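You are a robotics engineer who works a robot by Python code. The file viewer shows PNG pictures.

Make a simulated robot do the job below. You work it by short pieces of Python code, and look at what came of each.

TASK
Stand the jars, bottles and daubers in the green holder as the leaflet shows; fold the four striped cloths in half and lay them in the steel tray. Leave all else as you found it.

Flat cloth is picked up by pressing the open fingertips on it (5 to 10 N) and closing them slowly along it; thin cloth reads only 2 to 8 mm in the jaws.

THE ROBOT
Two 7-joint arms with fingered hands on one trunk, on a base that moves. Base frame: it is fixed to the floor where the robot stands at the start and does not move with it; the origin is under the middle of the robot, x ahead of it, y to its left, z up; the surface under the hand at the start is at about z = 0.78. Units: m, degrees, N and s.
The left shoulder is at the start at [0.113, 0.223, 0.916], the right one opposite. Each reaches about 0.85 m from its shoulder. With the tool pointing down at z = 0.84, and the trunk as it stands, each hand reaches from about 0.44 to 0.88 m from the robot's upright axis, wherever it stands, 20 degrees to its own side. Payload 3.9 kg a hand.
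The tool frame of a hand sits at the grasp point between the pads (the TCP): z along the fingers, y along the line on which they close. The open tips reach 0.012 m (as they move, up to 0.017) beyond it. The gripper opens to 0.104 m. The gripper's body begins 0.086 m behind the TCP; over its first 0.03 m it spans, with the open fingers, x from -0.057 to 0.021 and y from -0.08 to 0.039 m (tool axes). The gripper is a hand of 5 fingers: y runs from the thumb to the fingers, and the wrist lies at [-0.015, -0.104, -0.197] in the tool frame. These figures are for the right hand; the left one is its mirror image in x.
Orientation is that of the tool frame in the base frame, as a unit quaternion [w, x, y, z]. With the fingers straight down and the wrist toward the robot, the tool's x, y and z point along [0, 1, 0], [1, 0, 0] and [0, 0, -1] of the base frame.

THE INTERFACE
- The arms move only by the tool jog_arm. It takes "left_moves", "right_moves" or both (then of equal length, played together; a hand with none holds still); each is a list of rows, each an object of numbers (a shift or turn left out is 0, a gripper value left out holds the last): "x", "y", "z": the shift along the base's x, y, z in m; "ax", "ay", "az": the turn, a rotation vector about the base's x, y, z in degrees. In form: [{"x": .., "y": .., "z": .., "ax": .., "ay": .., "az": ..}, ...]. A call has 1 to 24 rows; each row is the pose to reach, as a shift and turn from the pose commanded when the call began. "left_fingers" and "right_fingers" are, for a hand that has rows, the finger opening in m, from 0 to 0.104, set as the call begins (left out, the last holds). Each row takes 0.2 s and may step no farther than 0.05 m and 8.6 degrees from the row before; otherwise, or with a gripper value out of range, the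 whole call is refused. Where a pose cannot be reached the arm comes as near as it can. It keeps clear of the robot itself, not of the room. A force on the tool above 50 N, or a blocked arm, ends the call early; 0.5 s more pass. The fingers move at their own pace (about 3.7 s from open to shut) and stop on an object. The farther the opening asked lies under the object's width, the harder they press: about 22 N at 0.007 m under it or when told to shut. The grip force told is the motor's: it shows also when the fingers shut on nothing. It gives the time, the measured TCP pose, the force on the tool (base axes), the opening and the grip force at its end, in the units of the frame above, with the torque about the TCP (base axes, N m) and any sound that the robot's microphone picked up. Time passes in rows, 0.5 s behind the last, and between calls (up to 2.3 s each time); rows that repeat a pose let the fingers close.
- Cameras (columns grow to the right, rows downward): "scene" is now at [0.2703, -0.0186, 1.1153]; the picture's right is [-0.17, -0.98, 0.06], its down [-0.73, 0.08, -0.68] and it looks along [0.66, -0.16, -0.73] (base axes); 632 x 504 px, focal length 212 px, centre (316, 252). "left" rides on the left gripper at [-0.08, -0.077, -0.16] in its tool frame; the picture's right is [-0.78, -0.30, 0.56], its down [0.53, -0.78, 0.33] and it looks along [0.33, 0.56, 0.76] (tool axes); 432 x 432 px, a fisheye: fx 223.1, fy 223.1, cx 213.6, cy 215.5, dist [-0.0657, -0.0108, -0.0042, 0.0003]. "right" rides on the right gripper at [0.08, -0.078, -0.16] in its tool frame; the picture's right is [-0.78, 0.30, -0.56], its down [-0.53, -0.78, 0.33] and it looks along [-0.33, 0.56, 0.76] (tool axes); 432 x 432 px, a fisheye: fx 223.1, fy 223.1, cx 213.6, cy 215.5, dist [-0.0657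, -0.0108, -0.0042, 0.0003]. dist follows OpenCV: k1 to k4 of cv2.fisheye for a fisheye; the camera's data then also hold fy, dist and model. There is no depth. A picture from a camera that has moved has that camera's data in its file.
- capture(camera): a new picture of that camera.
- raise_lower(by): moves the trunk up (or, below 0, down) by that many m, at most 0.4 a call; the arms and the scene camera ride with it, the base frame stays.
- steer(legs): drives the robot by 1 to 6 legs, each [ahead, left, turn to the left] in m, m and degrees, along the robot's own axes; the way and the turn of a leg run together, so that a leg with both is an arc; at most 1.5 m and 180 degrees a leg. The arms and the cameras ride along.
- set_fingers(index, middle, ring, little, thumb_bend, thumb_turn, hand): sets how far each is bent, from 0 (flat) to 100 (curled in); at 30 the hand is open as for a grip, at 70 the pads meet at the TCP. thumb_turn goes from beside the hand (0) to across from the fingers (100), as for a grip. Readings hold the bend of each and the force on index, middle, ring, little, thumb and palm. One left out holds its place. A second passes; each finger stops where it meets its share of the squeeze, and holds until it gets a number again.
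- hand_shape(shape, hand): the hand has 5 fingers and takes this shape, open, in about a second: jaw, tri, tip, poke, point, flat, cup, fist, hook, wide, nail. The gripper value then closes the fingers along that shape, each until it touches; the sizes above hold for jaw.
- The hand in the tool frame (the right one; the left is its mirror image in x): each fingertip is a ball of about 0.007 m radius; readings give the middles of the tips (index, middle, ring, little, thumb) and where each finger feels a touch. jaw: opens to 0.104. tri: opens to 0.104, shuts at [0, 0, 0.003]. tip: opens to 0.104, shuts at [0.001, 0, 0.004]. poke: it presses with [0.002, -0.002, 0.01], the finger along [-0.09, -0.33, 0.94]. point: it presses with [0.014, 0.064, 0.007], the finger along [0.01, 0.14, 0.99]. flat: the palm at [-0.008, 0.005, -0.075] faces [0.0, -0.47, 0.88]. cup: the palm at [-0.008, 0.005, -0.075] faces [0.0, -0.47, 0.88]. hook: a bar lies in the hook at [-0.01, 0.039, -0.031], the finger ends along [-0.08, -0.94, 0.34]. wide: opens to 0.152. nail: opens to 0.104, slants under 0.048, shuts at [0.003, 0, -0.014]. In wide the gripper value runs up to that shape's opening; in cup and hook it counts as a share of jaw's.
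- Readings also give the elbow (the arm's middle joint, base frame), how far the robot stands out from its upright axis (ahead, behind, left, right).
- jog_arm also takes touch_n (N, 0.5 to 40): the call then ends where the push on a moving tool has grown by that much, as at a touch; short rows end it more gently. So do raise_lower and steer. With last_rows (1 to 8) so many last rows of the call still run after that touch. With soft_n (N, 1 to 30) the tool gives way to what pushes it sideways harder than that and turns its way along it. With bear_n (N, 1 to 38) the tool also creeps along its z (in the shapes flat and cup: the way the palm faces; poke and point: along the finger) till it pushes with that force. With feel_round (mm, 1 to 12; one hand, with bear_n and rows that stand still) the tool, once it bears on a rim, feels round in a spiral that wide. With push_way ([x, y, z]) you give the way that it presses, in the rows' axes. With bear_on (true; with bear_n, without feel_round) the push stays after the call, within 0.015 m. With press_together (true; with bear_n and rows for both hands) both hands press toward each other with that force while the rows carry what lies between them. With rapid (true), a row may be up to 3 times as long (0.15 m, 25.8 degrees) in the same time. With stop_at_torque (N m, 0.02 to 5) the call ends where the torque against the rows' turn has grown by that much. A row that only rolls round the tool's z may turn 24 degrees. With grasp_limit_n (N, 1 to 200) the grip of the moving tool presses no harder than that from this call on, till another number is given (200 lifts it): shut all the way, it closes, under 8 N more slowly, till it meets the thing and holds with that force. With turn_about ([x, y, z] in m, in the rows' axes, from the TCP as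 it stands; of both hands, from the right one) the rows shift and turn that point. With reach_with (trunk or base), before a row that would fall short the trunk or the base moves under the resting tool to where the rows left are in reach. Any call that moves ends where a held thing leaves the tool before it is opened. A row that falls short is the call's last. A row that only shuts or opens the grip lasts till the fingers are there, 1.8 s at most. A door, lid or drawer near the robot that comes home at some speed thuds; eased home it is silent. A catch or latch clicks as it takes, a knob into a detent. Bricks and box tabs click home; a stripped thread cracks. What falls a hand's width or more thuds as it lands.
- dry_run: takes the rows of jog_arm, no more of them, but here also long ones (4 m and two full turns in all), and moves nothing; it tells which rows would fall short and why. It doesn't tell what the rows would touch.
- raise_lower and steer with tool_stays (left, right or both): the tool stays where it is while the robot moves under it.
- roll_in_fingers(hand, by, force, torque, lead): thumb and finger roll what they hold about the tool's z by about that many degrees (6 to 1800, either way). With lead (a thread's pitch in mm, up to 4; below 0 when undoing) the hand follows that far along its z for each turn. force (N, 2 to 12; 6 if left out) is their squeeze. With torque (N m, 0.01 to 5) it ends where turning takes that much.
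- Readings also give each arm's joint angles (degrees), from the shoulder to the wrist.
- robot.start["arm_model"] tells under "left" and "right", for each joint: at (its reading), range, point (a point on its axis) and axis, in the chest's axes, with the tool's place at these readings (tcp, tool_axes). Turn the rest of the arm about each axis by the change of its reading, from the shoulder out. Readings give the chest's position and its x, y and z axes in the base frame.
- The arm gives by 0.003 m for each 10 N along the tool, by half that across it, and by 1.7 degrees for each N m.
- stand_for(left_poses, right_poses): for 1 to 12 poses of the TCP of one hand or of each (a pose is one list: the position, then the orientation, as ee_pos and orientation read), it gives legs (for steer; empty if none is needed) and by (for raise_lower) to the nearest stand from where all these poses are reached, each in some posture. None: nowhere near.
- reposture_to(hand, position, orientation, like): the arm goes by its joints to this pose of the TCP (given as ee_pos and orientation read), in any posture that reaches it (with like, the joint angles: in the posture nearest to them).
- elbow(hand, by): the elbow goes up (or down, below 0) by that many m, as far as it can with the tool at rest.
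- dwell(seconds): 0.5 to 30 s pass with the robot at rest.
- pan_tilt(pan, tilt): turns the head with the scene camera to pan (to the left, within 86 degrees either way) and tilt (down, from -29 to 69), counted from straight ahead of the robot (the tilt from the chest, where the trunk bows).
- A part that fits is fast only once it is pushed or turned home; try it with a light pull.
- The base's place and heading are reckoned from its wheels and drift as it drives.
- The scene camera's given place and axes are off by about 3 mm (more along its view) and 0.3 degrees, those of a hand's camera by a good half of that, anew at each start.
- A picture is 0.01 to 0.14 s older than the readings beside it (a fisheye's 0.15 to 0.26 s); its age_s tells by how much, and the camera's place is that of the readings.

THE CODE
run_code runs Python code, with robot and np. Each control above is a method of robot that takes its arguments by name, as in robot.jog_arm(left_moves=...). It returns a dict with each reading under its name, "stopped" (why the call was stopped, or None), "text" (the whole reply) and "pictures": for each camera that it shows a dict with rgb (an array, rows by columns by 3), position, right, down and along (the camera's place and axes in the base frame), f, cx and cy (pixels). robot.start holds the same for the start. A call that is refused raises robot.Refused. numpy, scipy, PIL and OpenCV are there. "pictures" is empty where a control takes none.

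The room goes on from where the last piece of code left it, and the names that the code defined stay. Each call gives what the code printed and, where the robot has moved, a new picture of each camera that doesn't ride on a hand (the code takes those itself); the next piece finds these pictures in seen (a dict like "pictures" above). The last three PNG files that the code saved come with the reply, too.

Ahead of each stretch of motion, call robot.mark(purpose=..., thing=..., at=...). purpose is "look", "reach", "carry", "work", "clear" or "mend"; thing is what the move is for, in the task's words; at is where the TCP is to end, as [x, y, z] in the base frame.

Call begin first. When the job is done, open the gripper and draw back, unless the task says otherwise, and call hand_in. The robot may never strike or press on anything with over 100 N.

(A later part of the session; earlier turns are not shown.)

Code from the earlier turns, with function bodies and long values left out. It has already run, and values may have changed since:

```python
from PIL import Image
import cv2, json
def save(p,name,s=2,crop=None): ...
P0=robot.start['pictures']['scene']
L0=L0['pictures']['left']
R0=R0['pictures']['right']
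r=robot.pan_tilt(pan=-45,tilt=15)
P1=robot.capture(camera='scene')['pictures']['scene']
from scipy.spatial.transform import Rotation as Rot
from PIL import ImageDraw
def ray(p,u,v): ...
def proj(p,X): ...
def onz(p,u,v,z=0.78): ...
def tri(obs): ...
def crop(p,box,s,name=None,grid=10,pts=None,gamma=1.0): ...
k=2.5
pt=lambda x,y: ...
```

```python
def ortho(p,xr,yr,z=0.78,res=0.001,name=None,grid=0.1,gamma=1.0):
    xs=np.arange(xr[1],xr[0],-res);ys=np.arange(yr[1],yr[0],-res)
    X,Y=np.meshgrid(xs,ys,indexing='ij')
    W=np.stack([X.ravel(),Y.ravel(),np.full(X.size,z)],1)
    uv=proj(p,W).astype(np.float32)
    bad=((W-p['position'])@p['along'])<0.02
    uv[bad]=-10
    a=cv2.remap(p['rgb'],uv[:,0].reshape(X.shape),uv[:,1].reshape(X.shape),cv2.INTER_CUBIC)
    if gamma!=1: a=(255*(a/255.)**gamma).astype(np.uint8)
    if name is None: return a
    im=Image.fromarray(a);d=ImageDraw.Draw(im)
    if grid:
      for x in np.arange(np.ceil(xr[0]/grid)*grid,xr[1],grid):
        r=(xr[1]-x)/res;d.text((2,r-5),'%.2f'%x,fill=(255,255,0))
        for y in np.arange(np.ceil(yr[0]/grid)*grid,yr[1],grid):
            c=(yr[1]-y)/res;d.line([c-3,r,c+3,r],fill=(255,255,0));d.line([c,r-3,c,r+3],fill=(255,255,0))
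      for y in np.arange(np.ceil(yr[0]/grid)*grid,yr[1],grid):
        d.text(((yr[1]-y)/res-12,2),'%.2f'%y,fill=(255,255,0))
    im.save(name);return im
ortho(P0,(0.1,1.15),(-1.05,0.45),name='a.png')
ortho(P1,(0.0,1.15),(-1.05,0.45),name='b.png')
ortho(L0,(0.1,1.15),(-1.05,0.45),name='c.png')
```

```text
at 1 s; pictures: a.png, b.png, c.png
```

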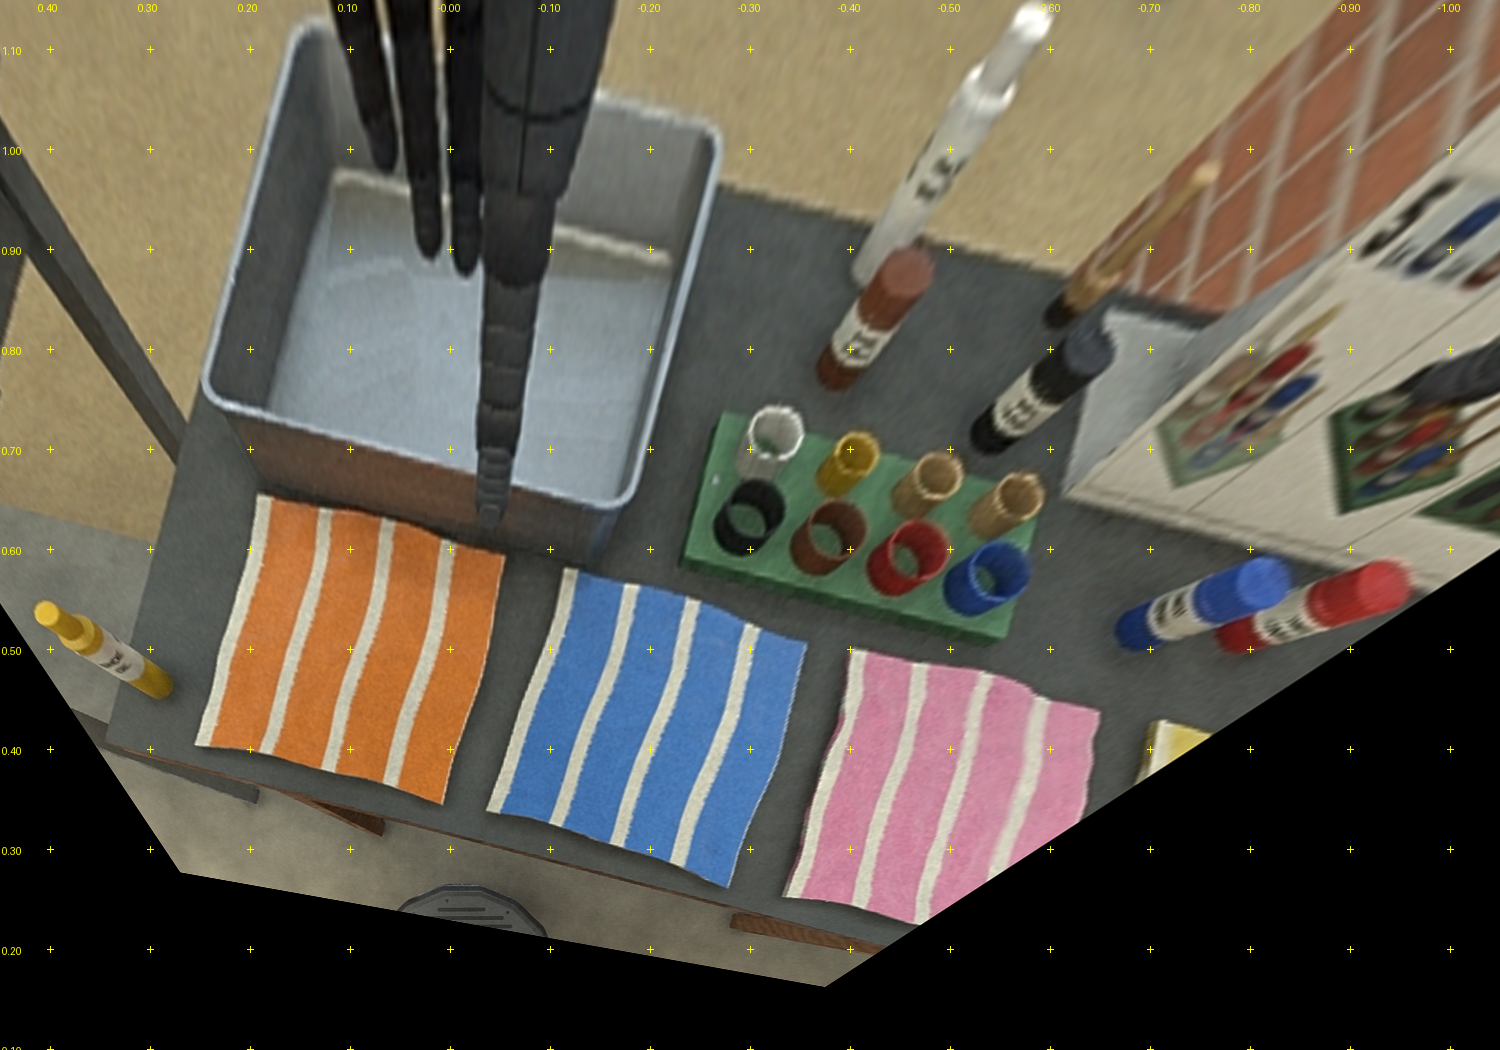

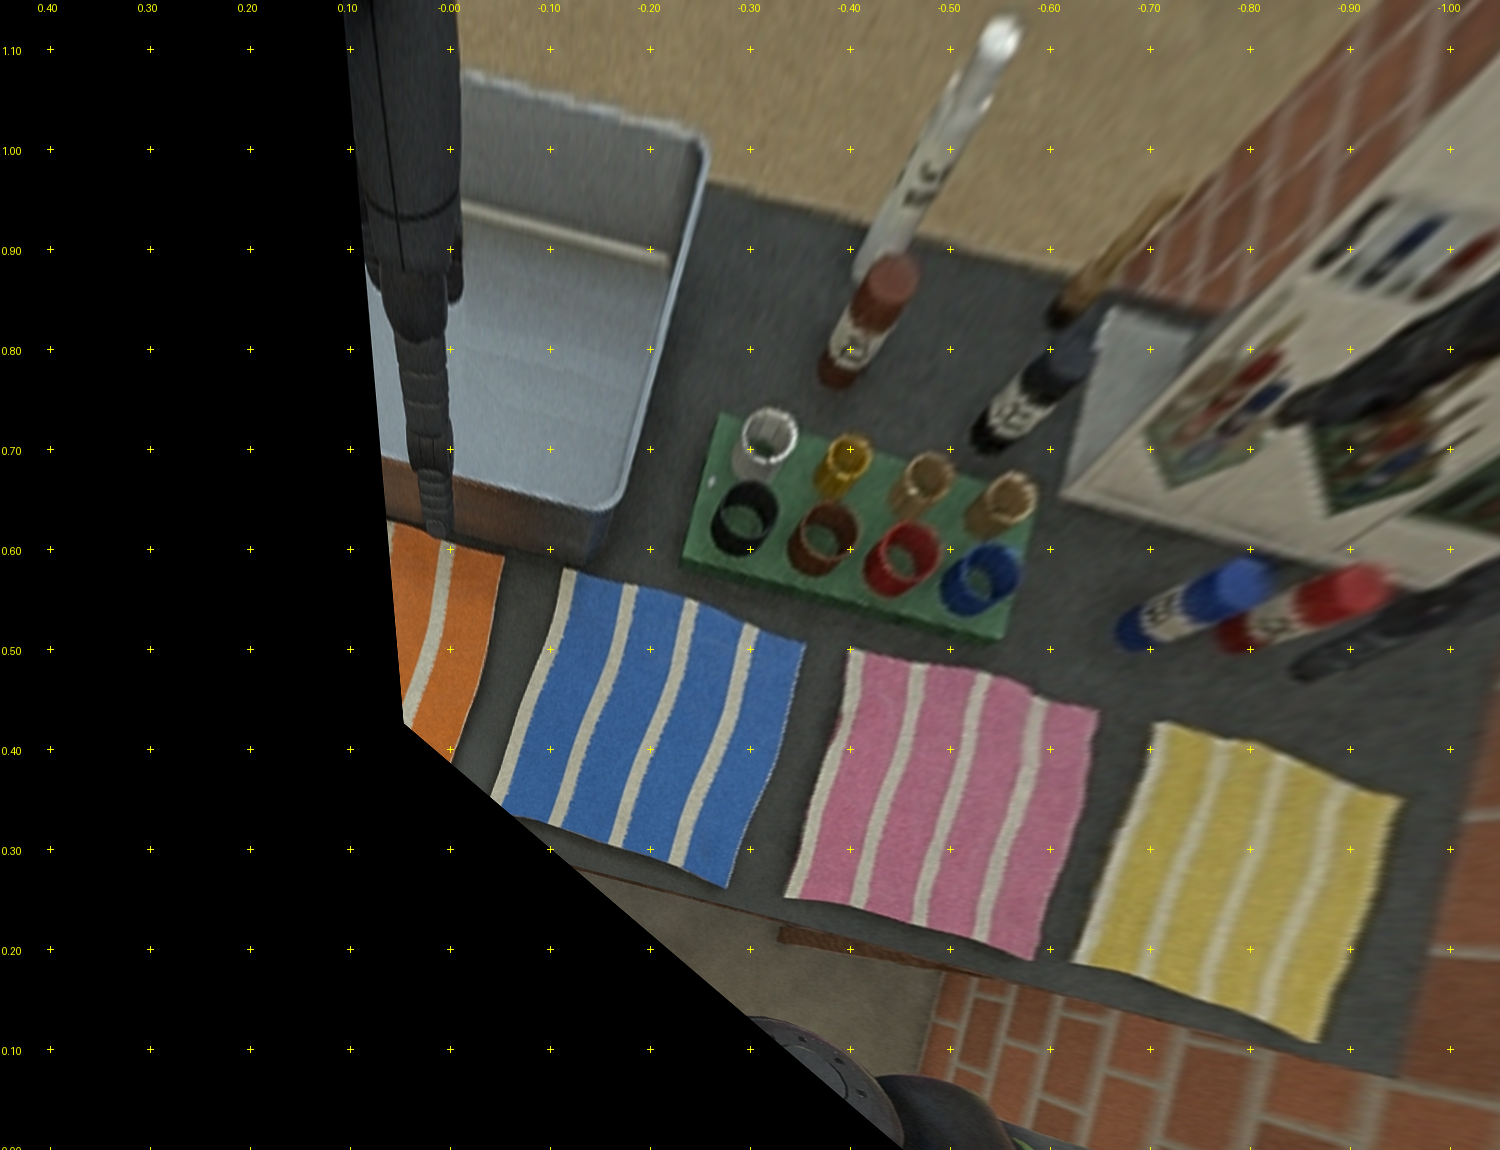

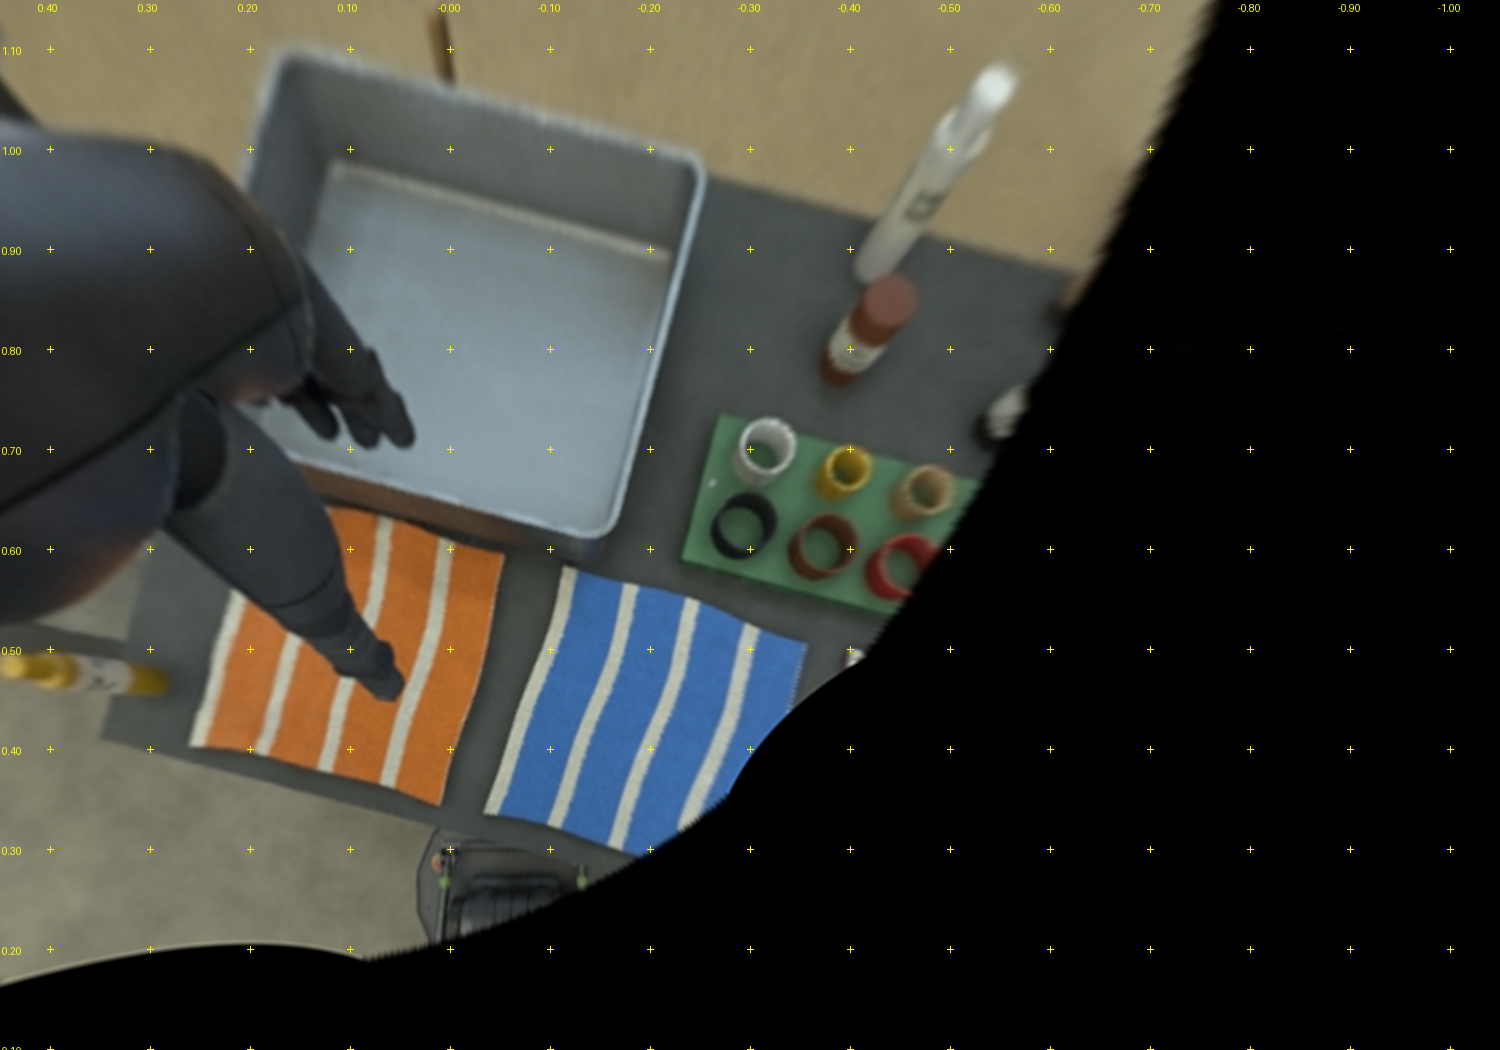

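```python
TH=np.radians(-14.3)
U=np.array([np.cos(TH),np.sin(TH),0]);V=np.array([-np.sin(TH),np.cos(TH),0]);Z=np.array([0,0,1.])
def uv(X): X=np.array(X);return np.array([X[0]*U[0]+X[1]*U[1],X[0]*V[0]+X[1]*V[1],X[2] if len(X)>2 else 0])
def W(u,v,z): return u*U+v*V+z*Z
for n,(p,x,y) in {'wall1':(P1,1115,950),'wall2':(P1,1250,1095),'legR':(P1,985,1068),'legR_P0a':(P0,1280,1090),'legR_P0b':(P0,1290,1128),'legL_a':(P0,565,1000),'legL_b':(P0,558,1038),'other tbl leg':(P0,315,975),'otl2':(P0,300,1008)}.items():
    print(n,uv(onz(p,*pt(x,y),0)))
print('other table corner',uv(tri([(P0,*pt(322,360)),(L0,*pt(254,459))])[0]))
# post
print('post',[ (uv(ray(P1,*pt(x,y)))) for x,y in [(1340,0),(1160,340),(1025,590)]],uv(P1['position']))
def tool(yaw,pitch=0,roll=0):
    # yaw about z from base x; pitch: fingers tip forward (about tool x); roll about tool y
    R0_=np.array([[0,1,0],[1,0,0],[0,0,-1.]]).T
    return Rot.from_euler('z',yaw,degrees=True)*Rot.from_matrix(R0_)*Rot.from_euler('y',roll,degrees=True)*Rot.from_euler('x',-pitch,degrees=True)
def quat(R): q=R.as_quat();return [float(q[3]),float(q[0]),float(q[1]),float(q[2])]
def fromq(q): return Rot.from_quat([q[1],q[2],q[3],q[0]])
def pose(X,R): return [float(a) for a in X]+quat(R)
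print(tool(0,20).as_matrix())
for n,h,X,yaw in [('yel','left',(0.468,0.295,0.85),0),('yelring','left',(0.67,-0.39,0.87),-50),('white','right',(0.888,-0.424,0.86),-15),('d1','right',(0.841,-0.615,0.83),-25),('d2','left',(0.989,-0.015,0.835),-15),('red','right',(0.52,-0.79,0.82),-40)]:
    r=robot.stand_for(**{h+'_poses':[pose(X,tool(yaw))]});print(n,r['text'])
```

```text
wall1 [ 0.3619 -1.3907  0.    ]
wall2 [ 0.0366 -1.3982  0.    ]
legR [ 0.3284 -0.842   0.    ]
legR_P0a [ 0.3738 -0.8354  0.    ]
legR_P0b [ 0.3266 -0.8258  0.    ]
legL_a [0.3889 0.3756 0.    ]
legL_b [0.3376 0.368  0.    ]
other tbl leg [0.3854 0.806  0.    ]
otl2 [0.3394 0.7989 0.    ]
other table corner [1.0146 0.7691 0.7788]
post [array([ 0.4674, -0.7843,  0.408 ]), array([ 0.504 , -0.8571,  0.1062]), array([ 0.4829, -0.8269, -0.2881])] [ 0.2632 -0.0034  1.1408]
[[ 0.      0.9397  0.342 ]
 [ 1.      0.      0.    ]
 [ 0.      0.342  -0.9397]]
yel legs: []
by: 0.0
yelring legs: [[0.15, -0.225, 0.0]]
by: 0.1
white legs: [[0.3, 0.0, 0.0]]
by: 0.2
d1 legs: [[0.15, -0.225, 0.0], [0.0, 0.0, 15.0]]
by: 0.1
d2 legs: [[0.3, 0.0, 0.0], [0.0, 0.0, -30.0]]
by: 0.2
red legs: [[0.075, -0.075, 0.0]]
by: 0.0
at 1 s; pictures: scene
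```

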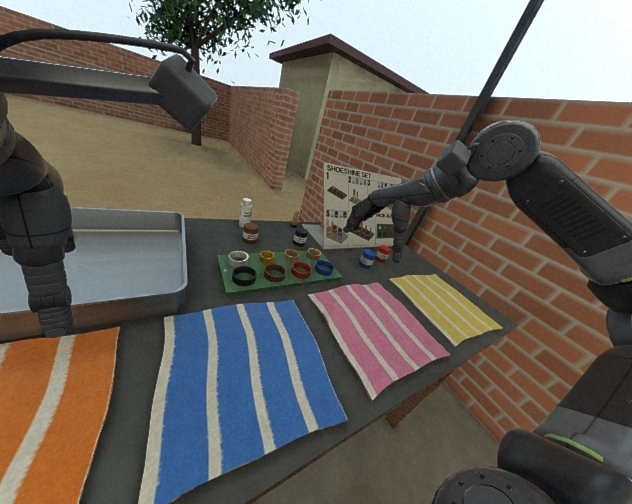

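```python
crop(L0,(270,330,410,432),8,'a.png',gamma=0.7)
crop(P1,(420,250,632,504),5,'b.png',gamma=0.6,grid=20)
crop(R0,(0,270,80,390),8,'c.png',gamma=0.7)
for x,y in [(1260,1100),(1290,1075),(1366,1090),(1505,1150),(1220,1170),(1350,1075),(1525,870),(1515,790)]:
    d=ray(P1,*pt(x,y));print((x,y),d,[np.round(onz(P1,*pt(x,y),z),3) for z in (0.2,0.4,0.6,0.78)])
```

```text
(1260, 1100) [-0.3185 -0.7137 -0.6239] [array([-0.226, -1.145,  0.2  ]), array([-0.124, -0.916,  0.4  ]), array([-0.022, -0.687,  0.6  ]), array([ 0.07 , -0.481,  0.78 ])]
(1290, 1075) [-0.3248 -0.741  -0.5877] [array([-0.266, -1.254,  0.2  ]), array([-0.155, -1.002,  0.4  ]), array([-0.045, -0.75 ,  0.6  ]), array([ 0.055, -0.523,  0.78 ])]
(1366, 1090) [-0.3693 -0.753  -0.5446] [array([-0.384, -1.369,  0.2  ]), array([-0.248, -1.092,  0.4  ]), array([-0.113, -0.816,  0.6  ]), array([ 0.01 , -0.567,  0.78 ])]
(1505, 1150) [-0.4448 -0.7478 -0.493 ] [array([-0.595, -1.495,  0.2  ]), array([-0.414, -1.192,  0.4  ]), array([-0.234, -0.889,  0.6  ]), array([-0.071, -0.616,  0.78 ])]
(1220, 1170) [-0.3232 -0.6496 -0.6882] [array([-0.188, -0.956,  0.2  ]), array([-0.094, -0.768,  0.4  ]), array([ 0.   , -0.579,  0.6  ]), array([ 0.085, -0.409,  0.78 ])]
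(1350, 1075) [-0.3559 -0.7583 -0.5461] [array([-0.359, -1.375,  0.2  ]), array([-0.229, -1.097,  0.4  ]), array([-0.098, -0.819,  0.6  ]), array([ 0.019, -0.569,  0.78 ])]
(1525, 870) [-0.3456 -0.893  -0.2884] [array([-0.873, -2.982,  0.2  ]), array([-0.634, -2.362,  0.4  ]), array([-0.394, -1.743,  0.6  ]), array([-0.178, -1.186,  0.78 ])]
(1515, 790) [-0.3016 -0.9262 -0.2263] [array([-1.   , -3.919,  0.2  ]), array([-0.733, -3.1  ,  0.4  ]), array([-0.467, -2.282,  0.6  ]), array([-0.227, -1.545,  0.78 ])]
at 1 s; pictures: a.png, b.png, c.png
```

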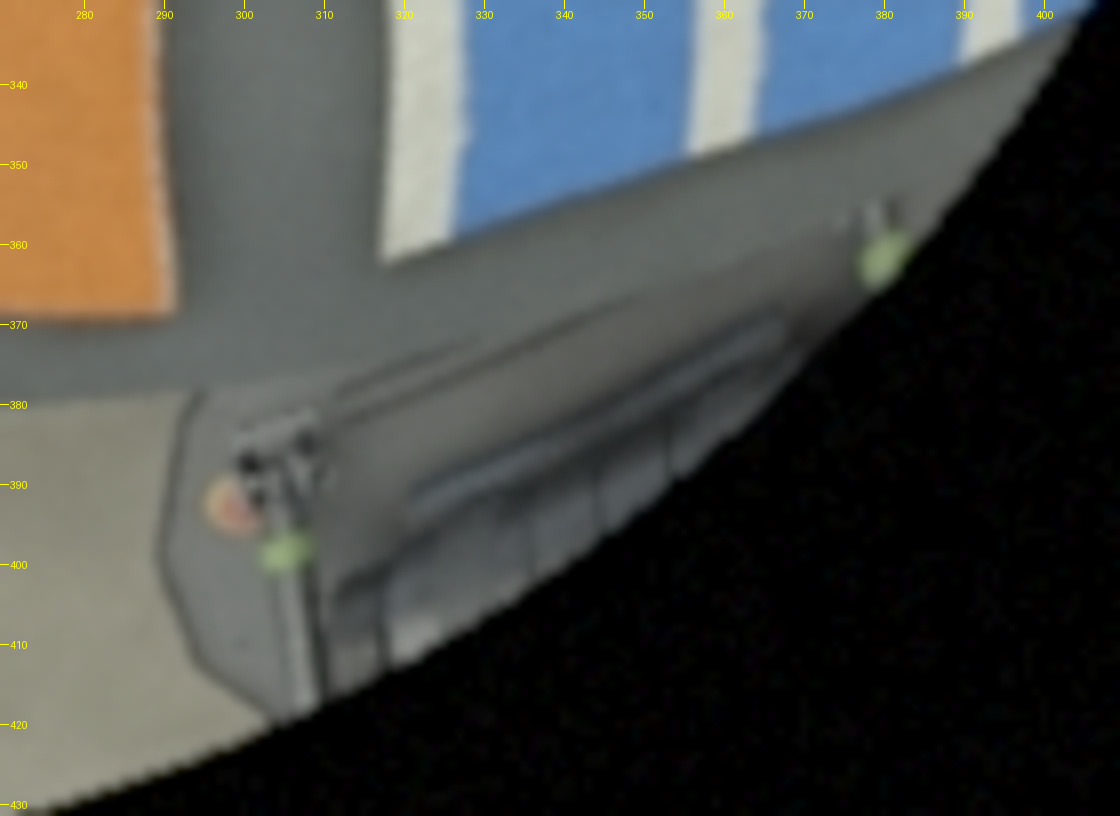

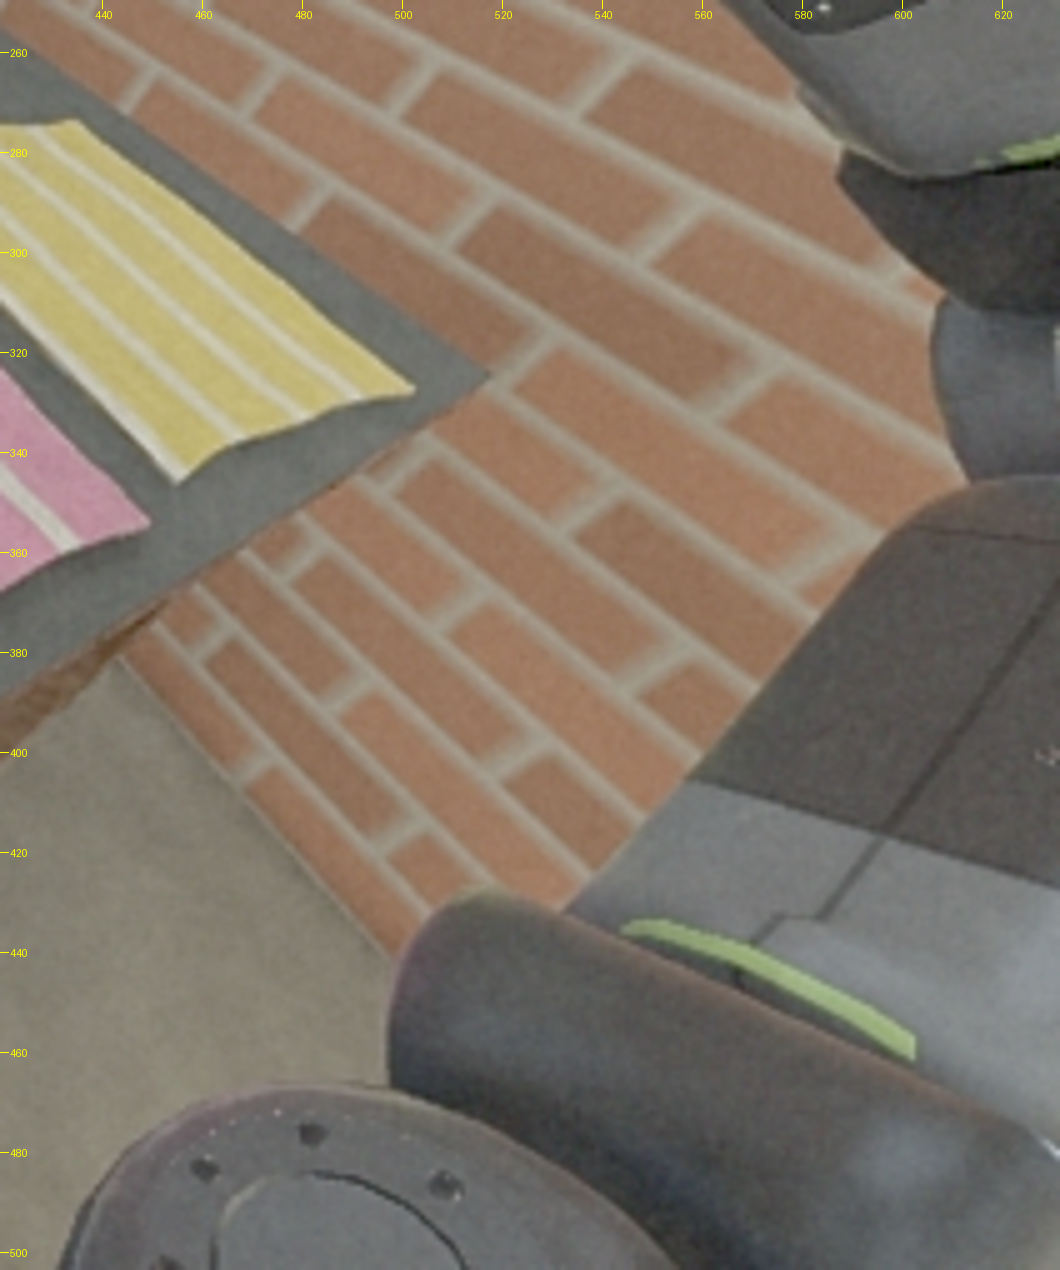

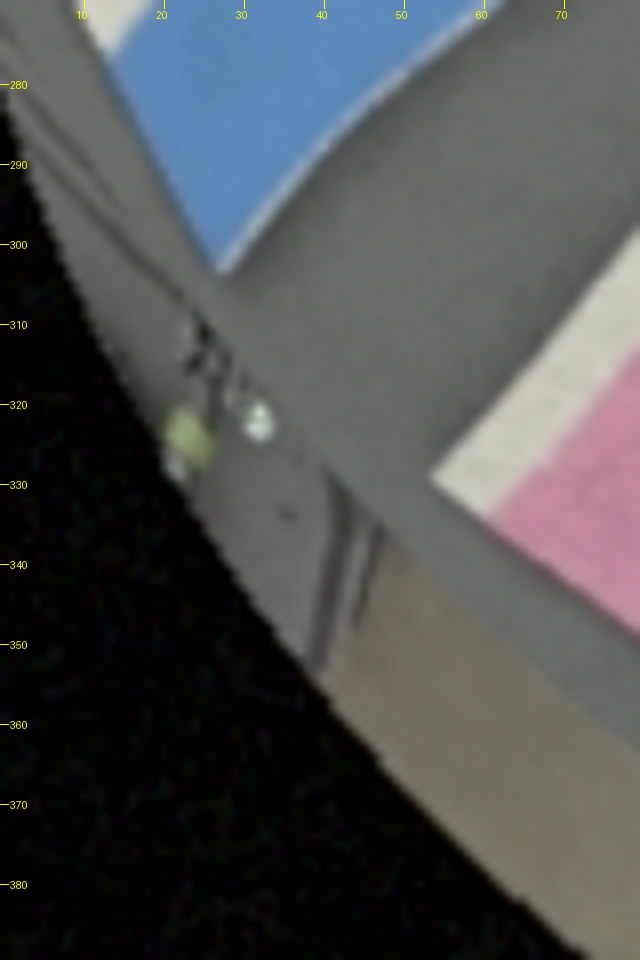

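```python
ST=dict(robot.start);ST.update({k:v for k,v in r.items() if False})
CMD={h:(np.array(robot.start[h+'_ee_pos']),fromq(robot.start[h+'_orientation'])) for h in('left','right')}
def row(h,X,R,base=None):
    X0,R0_=base or CMD[h];d=np.array(X)-X0;a=(R*R0_.inv()).as_rotvec(degrees=True)
    return dict(x=float(d[0]),y=float(d[1]),z=float(d[2]),ax=float(a[0]),ay=float(a[1]),az=float(a[2]))
def dry(h,wps):
    return robot.dry_run(**{h+'_moves':[row(h,X,R) for X,R in wps]})
for wps in [[((0.468,0.295,0.95),tool(0)),((0.468,0.295,0.85),tool(0))],
            [((0.468,0.295,0.95),tool(-20)),((0.468,0.295,0.85),tool(-20)),((0.468,0.295,0.95),tool(-20)),((0.6,0,0.95),tool(-40)),((0.66,-0.2,0.95),tool(-50)),((0.67,-0.39,0.87),tool(-60))]]:
    r=dry('left',wps);print(r['text'],'\n')
print(r.keys())
r=dry('right',[((0.45,-0.2,0.8),tool(40))]+[((x,0,0.76),tool(90,60)) for x in (0.35,0.3,0.26,0.22,0.18,0.14,0.1,0.05)]);print(r['text'])
```

```text
every row is in reach
left fingertips at the last pose, as now bent (base frame): [[0.525, 0.29, 0.848], [0.526, 0.307, 0.847], [0.527, 0.324, 0.851], [0.524, 0.339, 0.87], [0.408, 0.296, 0.849]] 

left hand would fall short: row 5, 6 (row 5: the arm would meet the robot's body; short by 0.021 m and 1.0 degrees; no clear posture reaches the last pose from here; it does with the base 0.141 m ahead and -0.141 to the left; with reach_with the robot looks for a place from which the rows are in reach)
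left fingertips at the last pose, as now bent (base frame): [[0.693, -0.442, 0.868], [0.708, -0.435, 0.867], [0.723, -0.427, 0.871], [0.735, -0.417, 0.89], [0.639, -0.338, 0.869]] 

dict_keys(['stopped', 'text', 'left hand would fall short', 'left fingertips at the last pose, as now bent (base frame)', 'pictures'])
right hand would fall short: row 2, 3, 4, 5, 6, 7, 8, 9 (row 2: joint 1, 4 at its end (1 is at the shoulder); short by 0.075 m and 25.0 degrees; the last pose is in reach with the trunk moved by 0.2 m; with reach_with the robot looks for a place from which the rows are in reach)
right fingertips at the last pose, as now bent (base frame): [[0.043, 0.033, 0.81], [0.06, 0.034, 0.811], [0.077, 0.03, 0.813], [0.092, 0.013, 0.82], [0.049, -0.027, 0.709]]
at 1 s; pictures: scene
```

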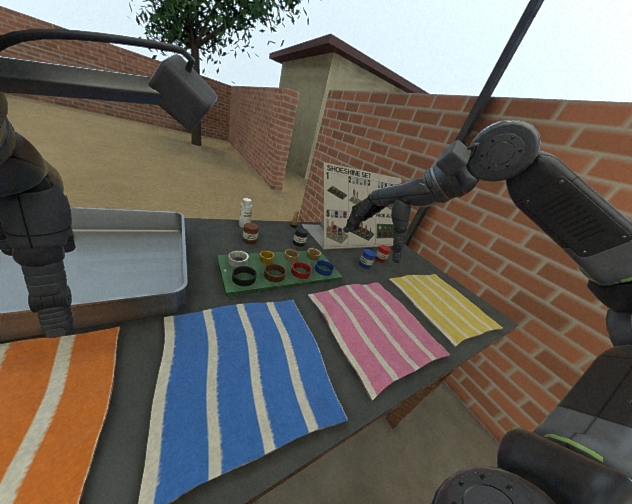

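```python
import time
t0=time.time()
for x in (0.2,0.15,0.1,0.05,0.0):
    ok=[]
    for yaw,pitch in [(90,0),(90,30),(135,30),(135,60),(180,30),(160,60),(60,0),(110,-20)]:
        r=robot.stand_for(right_poses=[pose((x,0,0.75),tool(yaw,pitch))])
        ok.append((r.get('legs'),r.get('by')))
    print(x,[ (len(a) if a is not None else None,b) for a,b in ok])
print(time.time()-t0)
```

```text
0.2 [(0, 0.2), (0, 0.2), (0, 0.0), (0, 0.0), (0, 0.0), (0, 0.0), (0, 0.2), (0, 0.1)]
0.15 [(0, 0.2), (0, 0.2), (0, 0.1), (0, 0.1), (0, 0.1), (0, 0.1), (0, 0.2), (0, 0.1)]
0.1 [(0, 0.2), (0, 0.2), (0, 0.1), (0, 0.1), (0, 0.1), (0, 0.1), (1, 0.2), (0, 0.2)]
0.05 [(1, 0.2), (0, 0.2), (0, 0.2), (0, 0.2), (1, 0.1), (0, 0.2), (1, 0.1), (0, 0.3)]
0.0 [(1, 0.0), (0, 0.3), (0, 0.3), (1, 0.1), (0, 0.3), (1, 0.1), (1, 0.0), (1, 0.0)]
3.8180105686187744
at 1 s; pictures: scene
```

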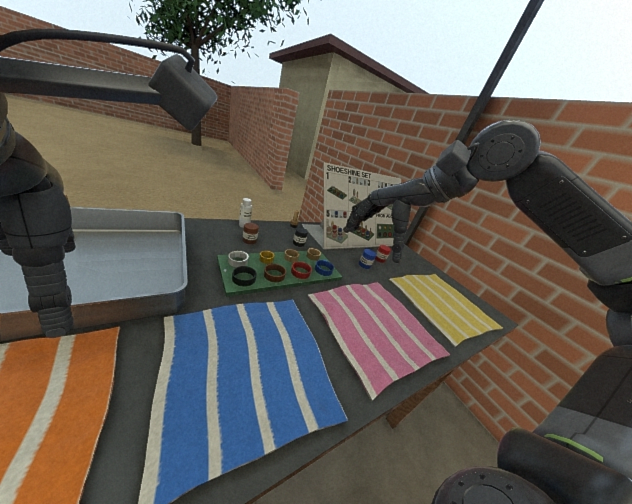

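```python
def sheet(ims,name,cols=None):
    cols=cols or len(ims);w=max(i.width for i in ims);h=max(i.height for i in ims);rows=(len(ims)+cols-1)//cols
    S=Image.new('RGB',(w*cols,h*rows))
    for i,m in enumerate(ims): S.paste(m,((i%cols)*w,(i//cols)*h))
    S.save(name)
def around(p,X,half=30,s=8,pts=None,gamma=0.8,grid=10):
    u,v=proj(p,X);u=int(u);v=int(v)
    return crop(p,(u-half,v-half,u+half,v+half),s,pts=None if pts is None else proj(p,pts),gamma=gamma,grid=grid)
def circ(c,r,z,n=36):
    t=np.linspace(0,2*np.pi,n,endpoint=False);return np.stack([c[0]+r*np.cos(t),c[1]+r*np.sin(t),np.full(n,z)],1)
yb=(0.468,0.2945)
m=np.vstack([circ(yb,0.0155,0.78),circ(yb,0.0155,0.845),circ(yb,0.009,0.868)])
sheet([around(P0,(*yb,0.83),45,8,m),around(L0,(*yb,0.83),30,12,m)],'a.png')
sheet([around(P0,(0.888,-0.424,0.83),25,10),around(P0,(0.841,-0.615,0.81),25,10),around(R0,(0.841,-0.615,0.81),25,10),around(P0,(0.781,-0.388,0.81),25,10),around(R0,(0.781,-0.388,0.81),25,10),around(P0,(0.52,-0.72,0.81),25,10)],'b.png',3)
crop(R0,(90,105,250,270),7,'c.png',gamma=0.8)
```

```text
at 1 s; pictures: a.png, b.png, c.png
```

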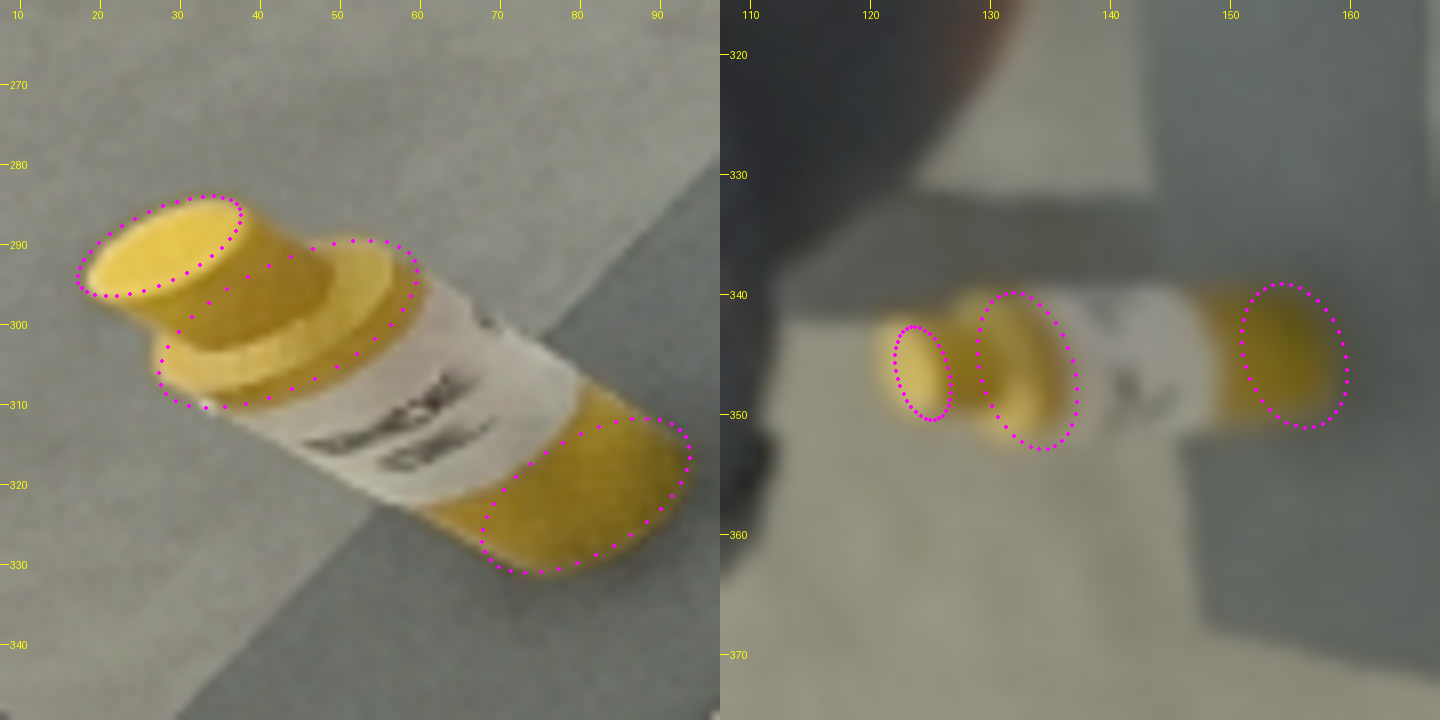

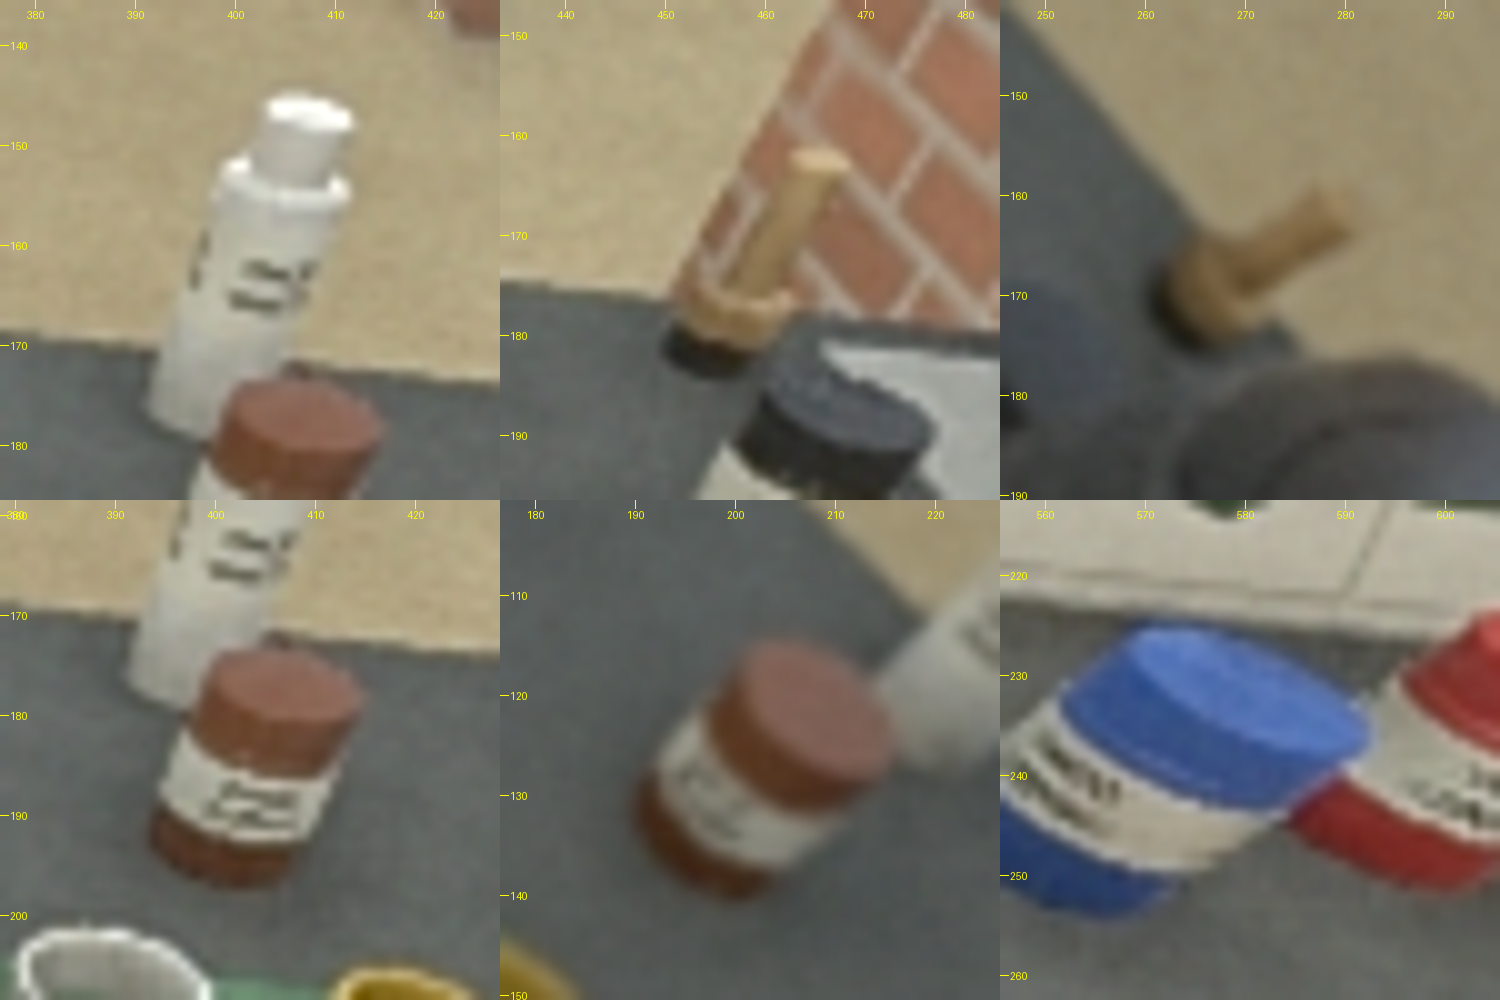

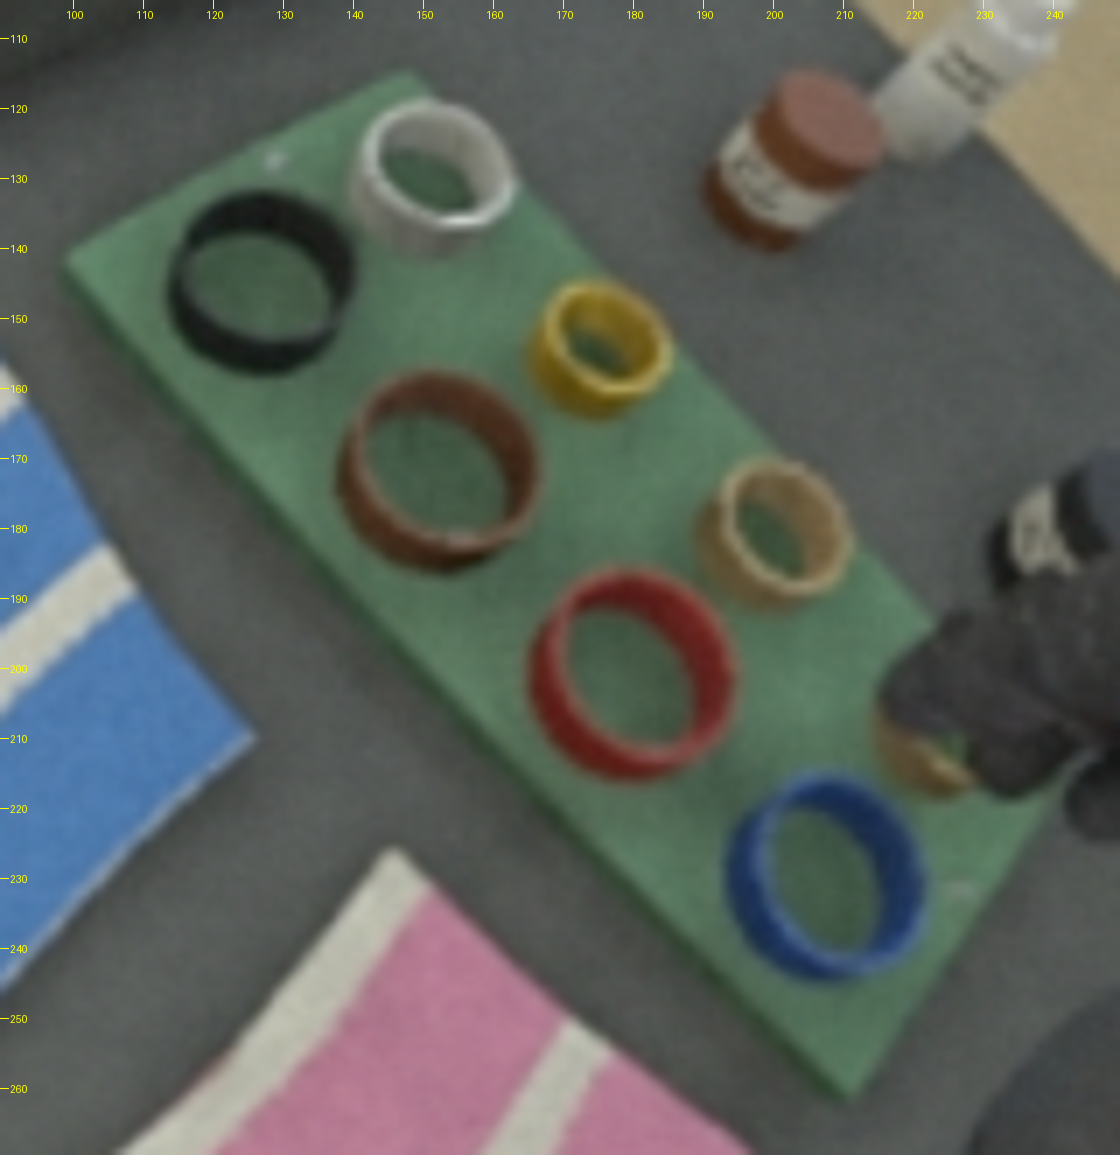

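```python
ringobs={'white':[(R0,152.1,127.8),(P0,*pt(976,517)),(L0,*pt(862,284))],
'yellow':[(R0,176.2,153.1),(P0,*pt(1050,525)),(L0,*pt(931,261))],
'dA':[(R0,201.8,179.8),(P0,*pt(1125,534)),(L0,*pt(987,248))],
'dB':[(P0,*pt(1201,541)),(P1,*pt(786,629))],
'black':[(R0,127.8,143.1),(P0,*pt(986,564))],
'brown':[(R0,153.5,170.2),(P0,*pt(1067,572))],
'red':[(R0,181.6,199.4),(P0,*pt(1151,581))],
'blue':[(R0,209.2,229.1),(P0,*pt(1234,590))]}
RING={}
for n,o in ringobs.items():
    X,e=tri(o);RING[n]=X;print(n,X,uv(X),e)
RING['dB']=2*RING['dA']-RING['yellow']
rr={'white':0.0215,'yellow':0.018,'dA':0.0195,'dB':0.0195,'black':0.0255,'brown':0.0255,'red':0.0255,'blue':0.0255}
m=np.vstack([circ(RING[n],rr[n],RING[n][2],24) for n in RING])
crop(R0,(90,105,250,270),7,'c.png',gamma=0.8,pts=proj(R0,m))
crop(P0,(360,190,525,265),9,'a.png',gamma=0.8,pts=proj(P0,m))
```

```text
white [ 0.6781 -0.2985  0.8102] [ 0.7308 -0.1218  0.8102] [array([ 0.4, -0.6]), array([0.1, 0.3]), array([0.1, 0.4])]
yellow [ 0.66   -0.3731  0.8089] [ 0.7318 -0.1985  0.8089] [array([ 0.6, -0.8]), array([0.4, 0.4]), array([0. , 0.6])]
dA [ 0.6403 -0.4472  0.8083] [ 0.7309 -0.2752  0.8083] [array([ 0.2, -0.4]), array([0.5, 0.3]), array([-0.2,  0.2])]
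dB [ 0.6313 -0.5338  0.8009] [ 0.7436 -0.3613  0.8009] [array([0. , 0.2]), array([-0.1, -0.1])]
black [ 0.6109 -0.2814  0.8059] [ 0.6615 -0.1218  0.8059] [array([ 0.2, -0.5]), array([0.1, 0.4])]
brown [ 0.5927 -0.3551  0.8057] [ 0.6621 -0.1977  0.8057] [array([ 0.2, -0.5]), array([0.2, 0.5])]
red [ 0.5722 -0.4289  0.8073] [ 0.6605 -0.2743  0.8073] [array([ 0.1, -0.2]), array([0.1, 0.2])]
blue [ 0.5515 -0.5015  0.8081] [ 0.6583 -0.3497  0.8081] [array([ 0.1, -0.4]), array([0.2, 0.3])]
at 1 s; pictures: c.png, a.png
```

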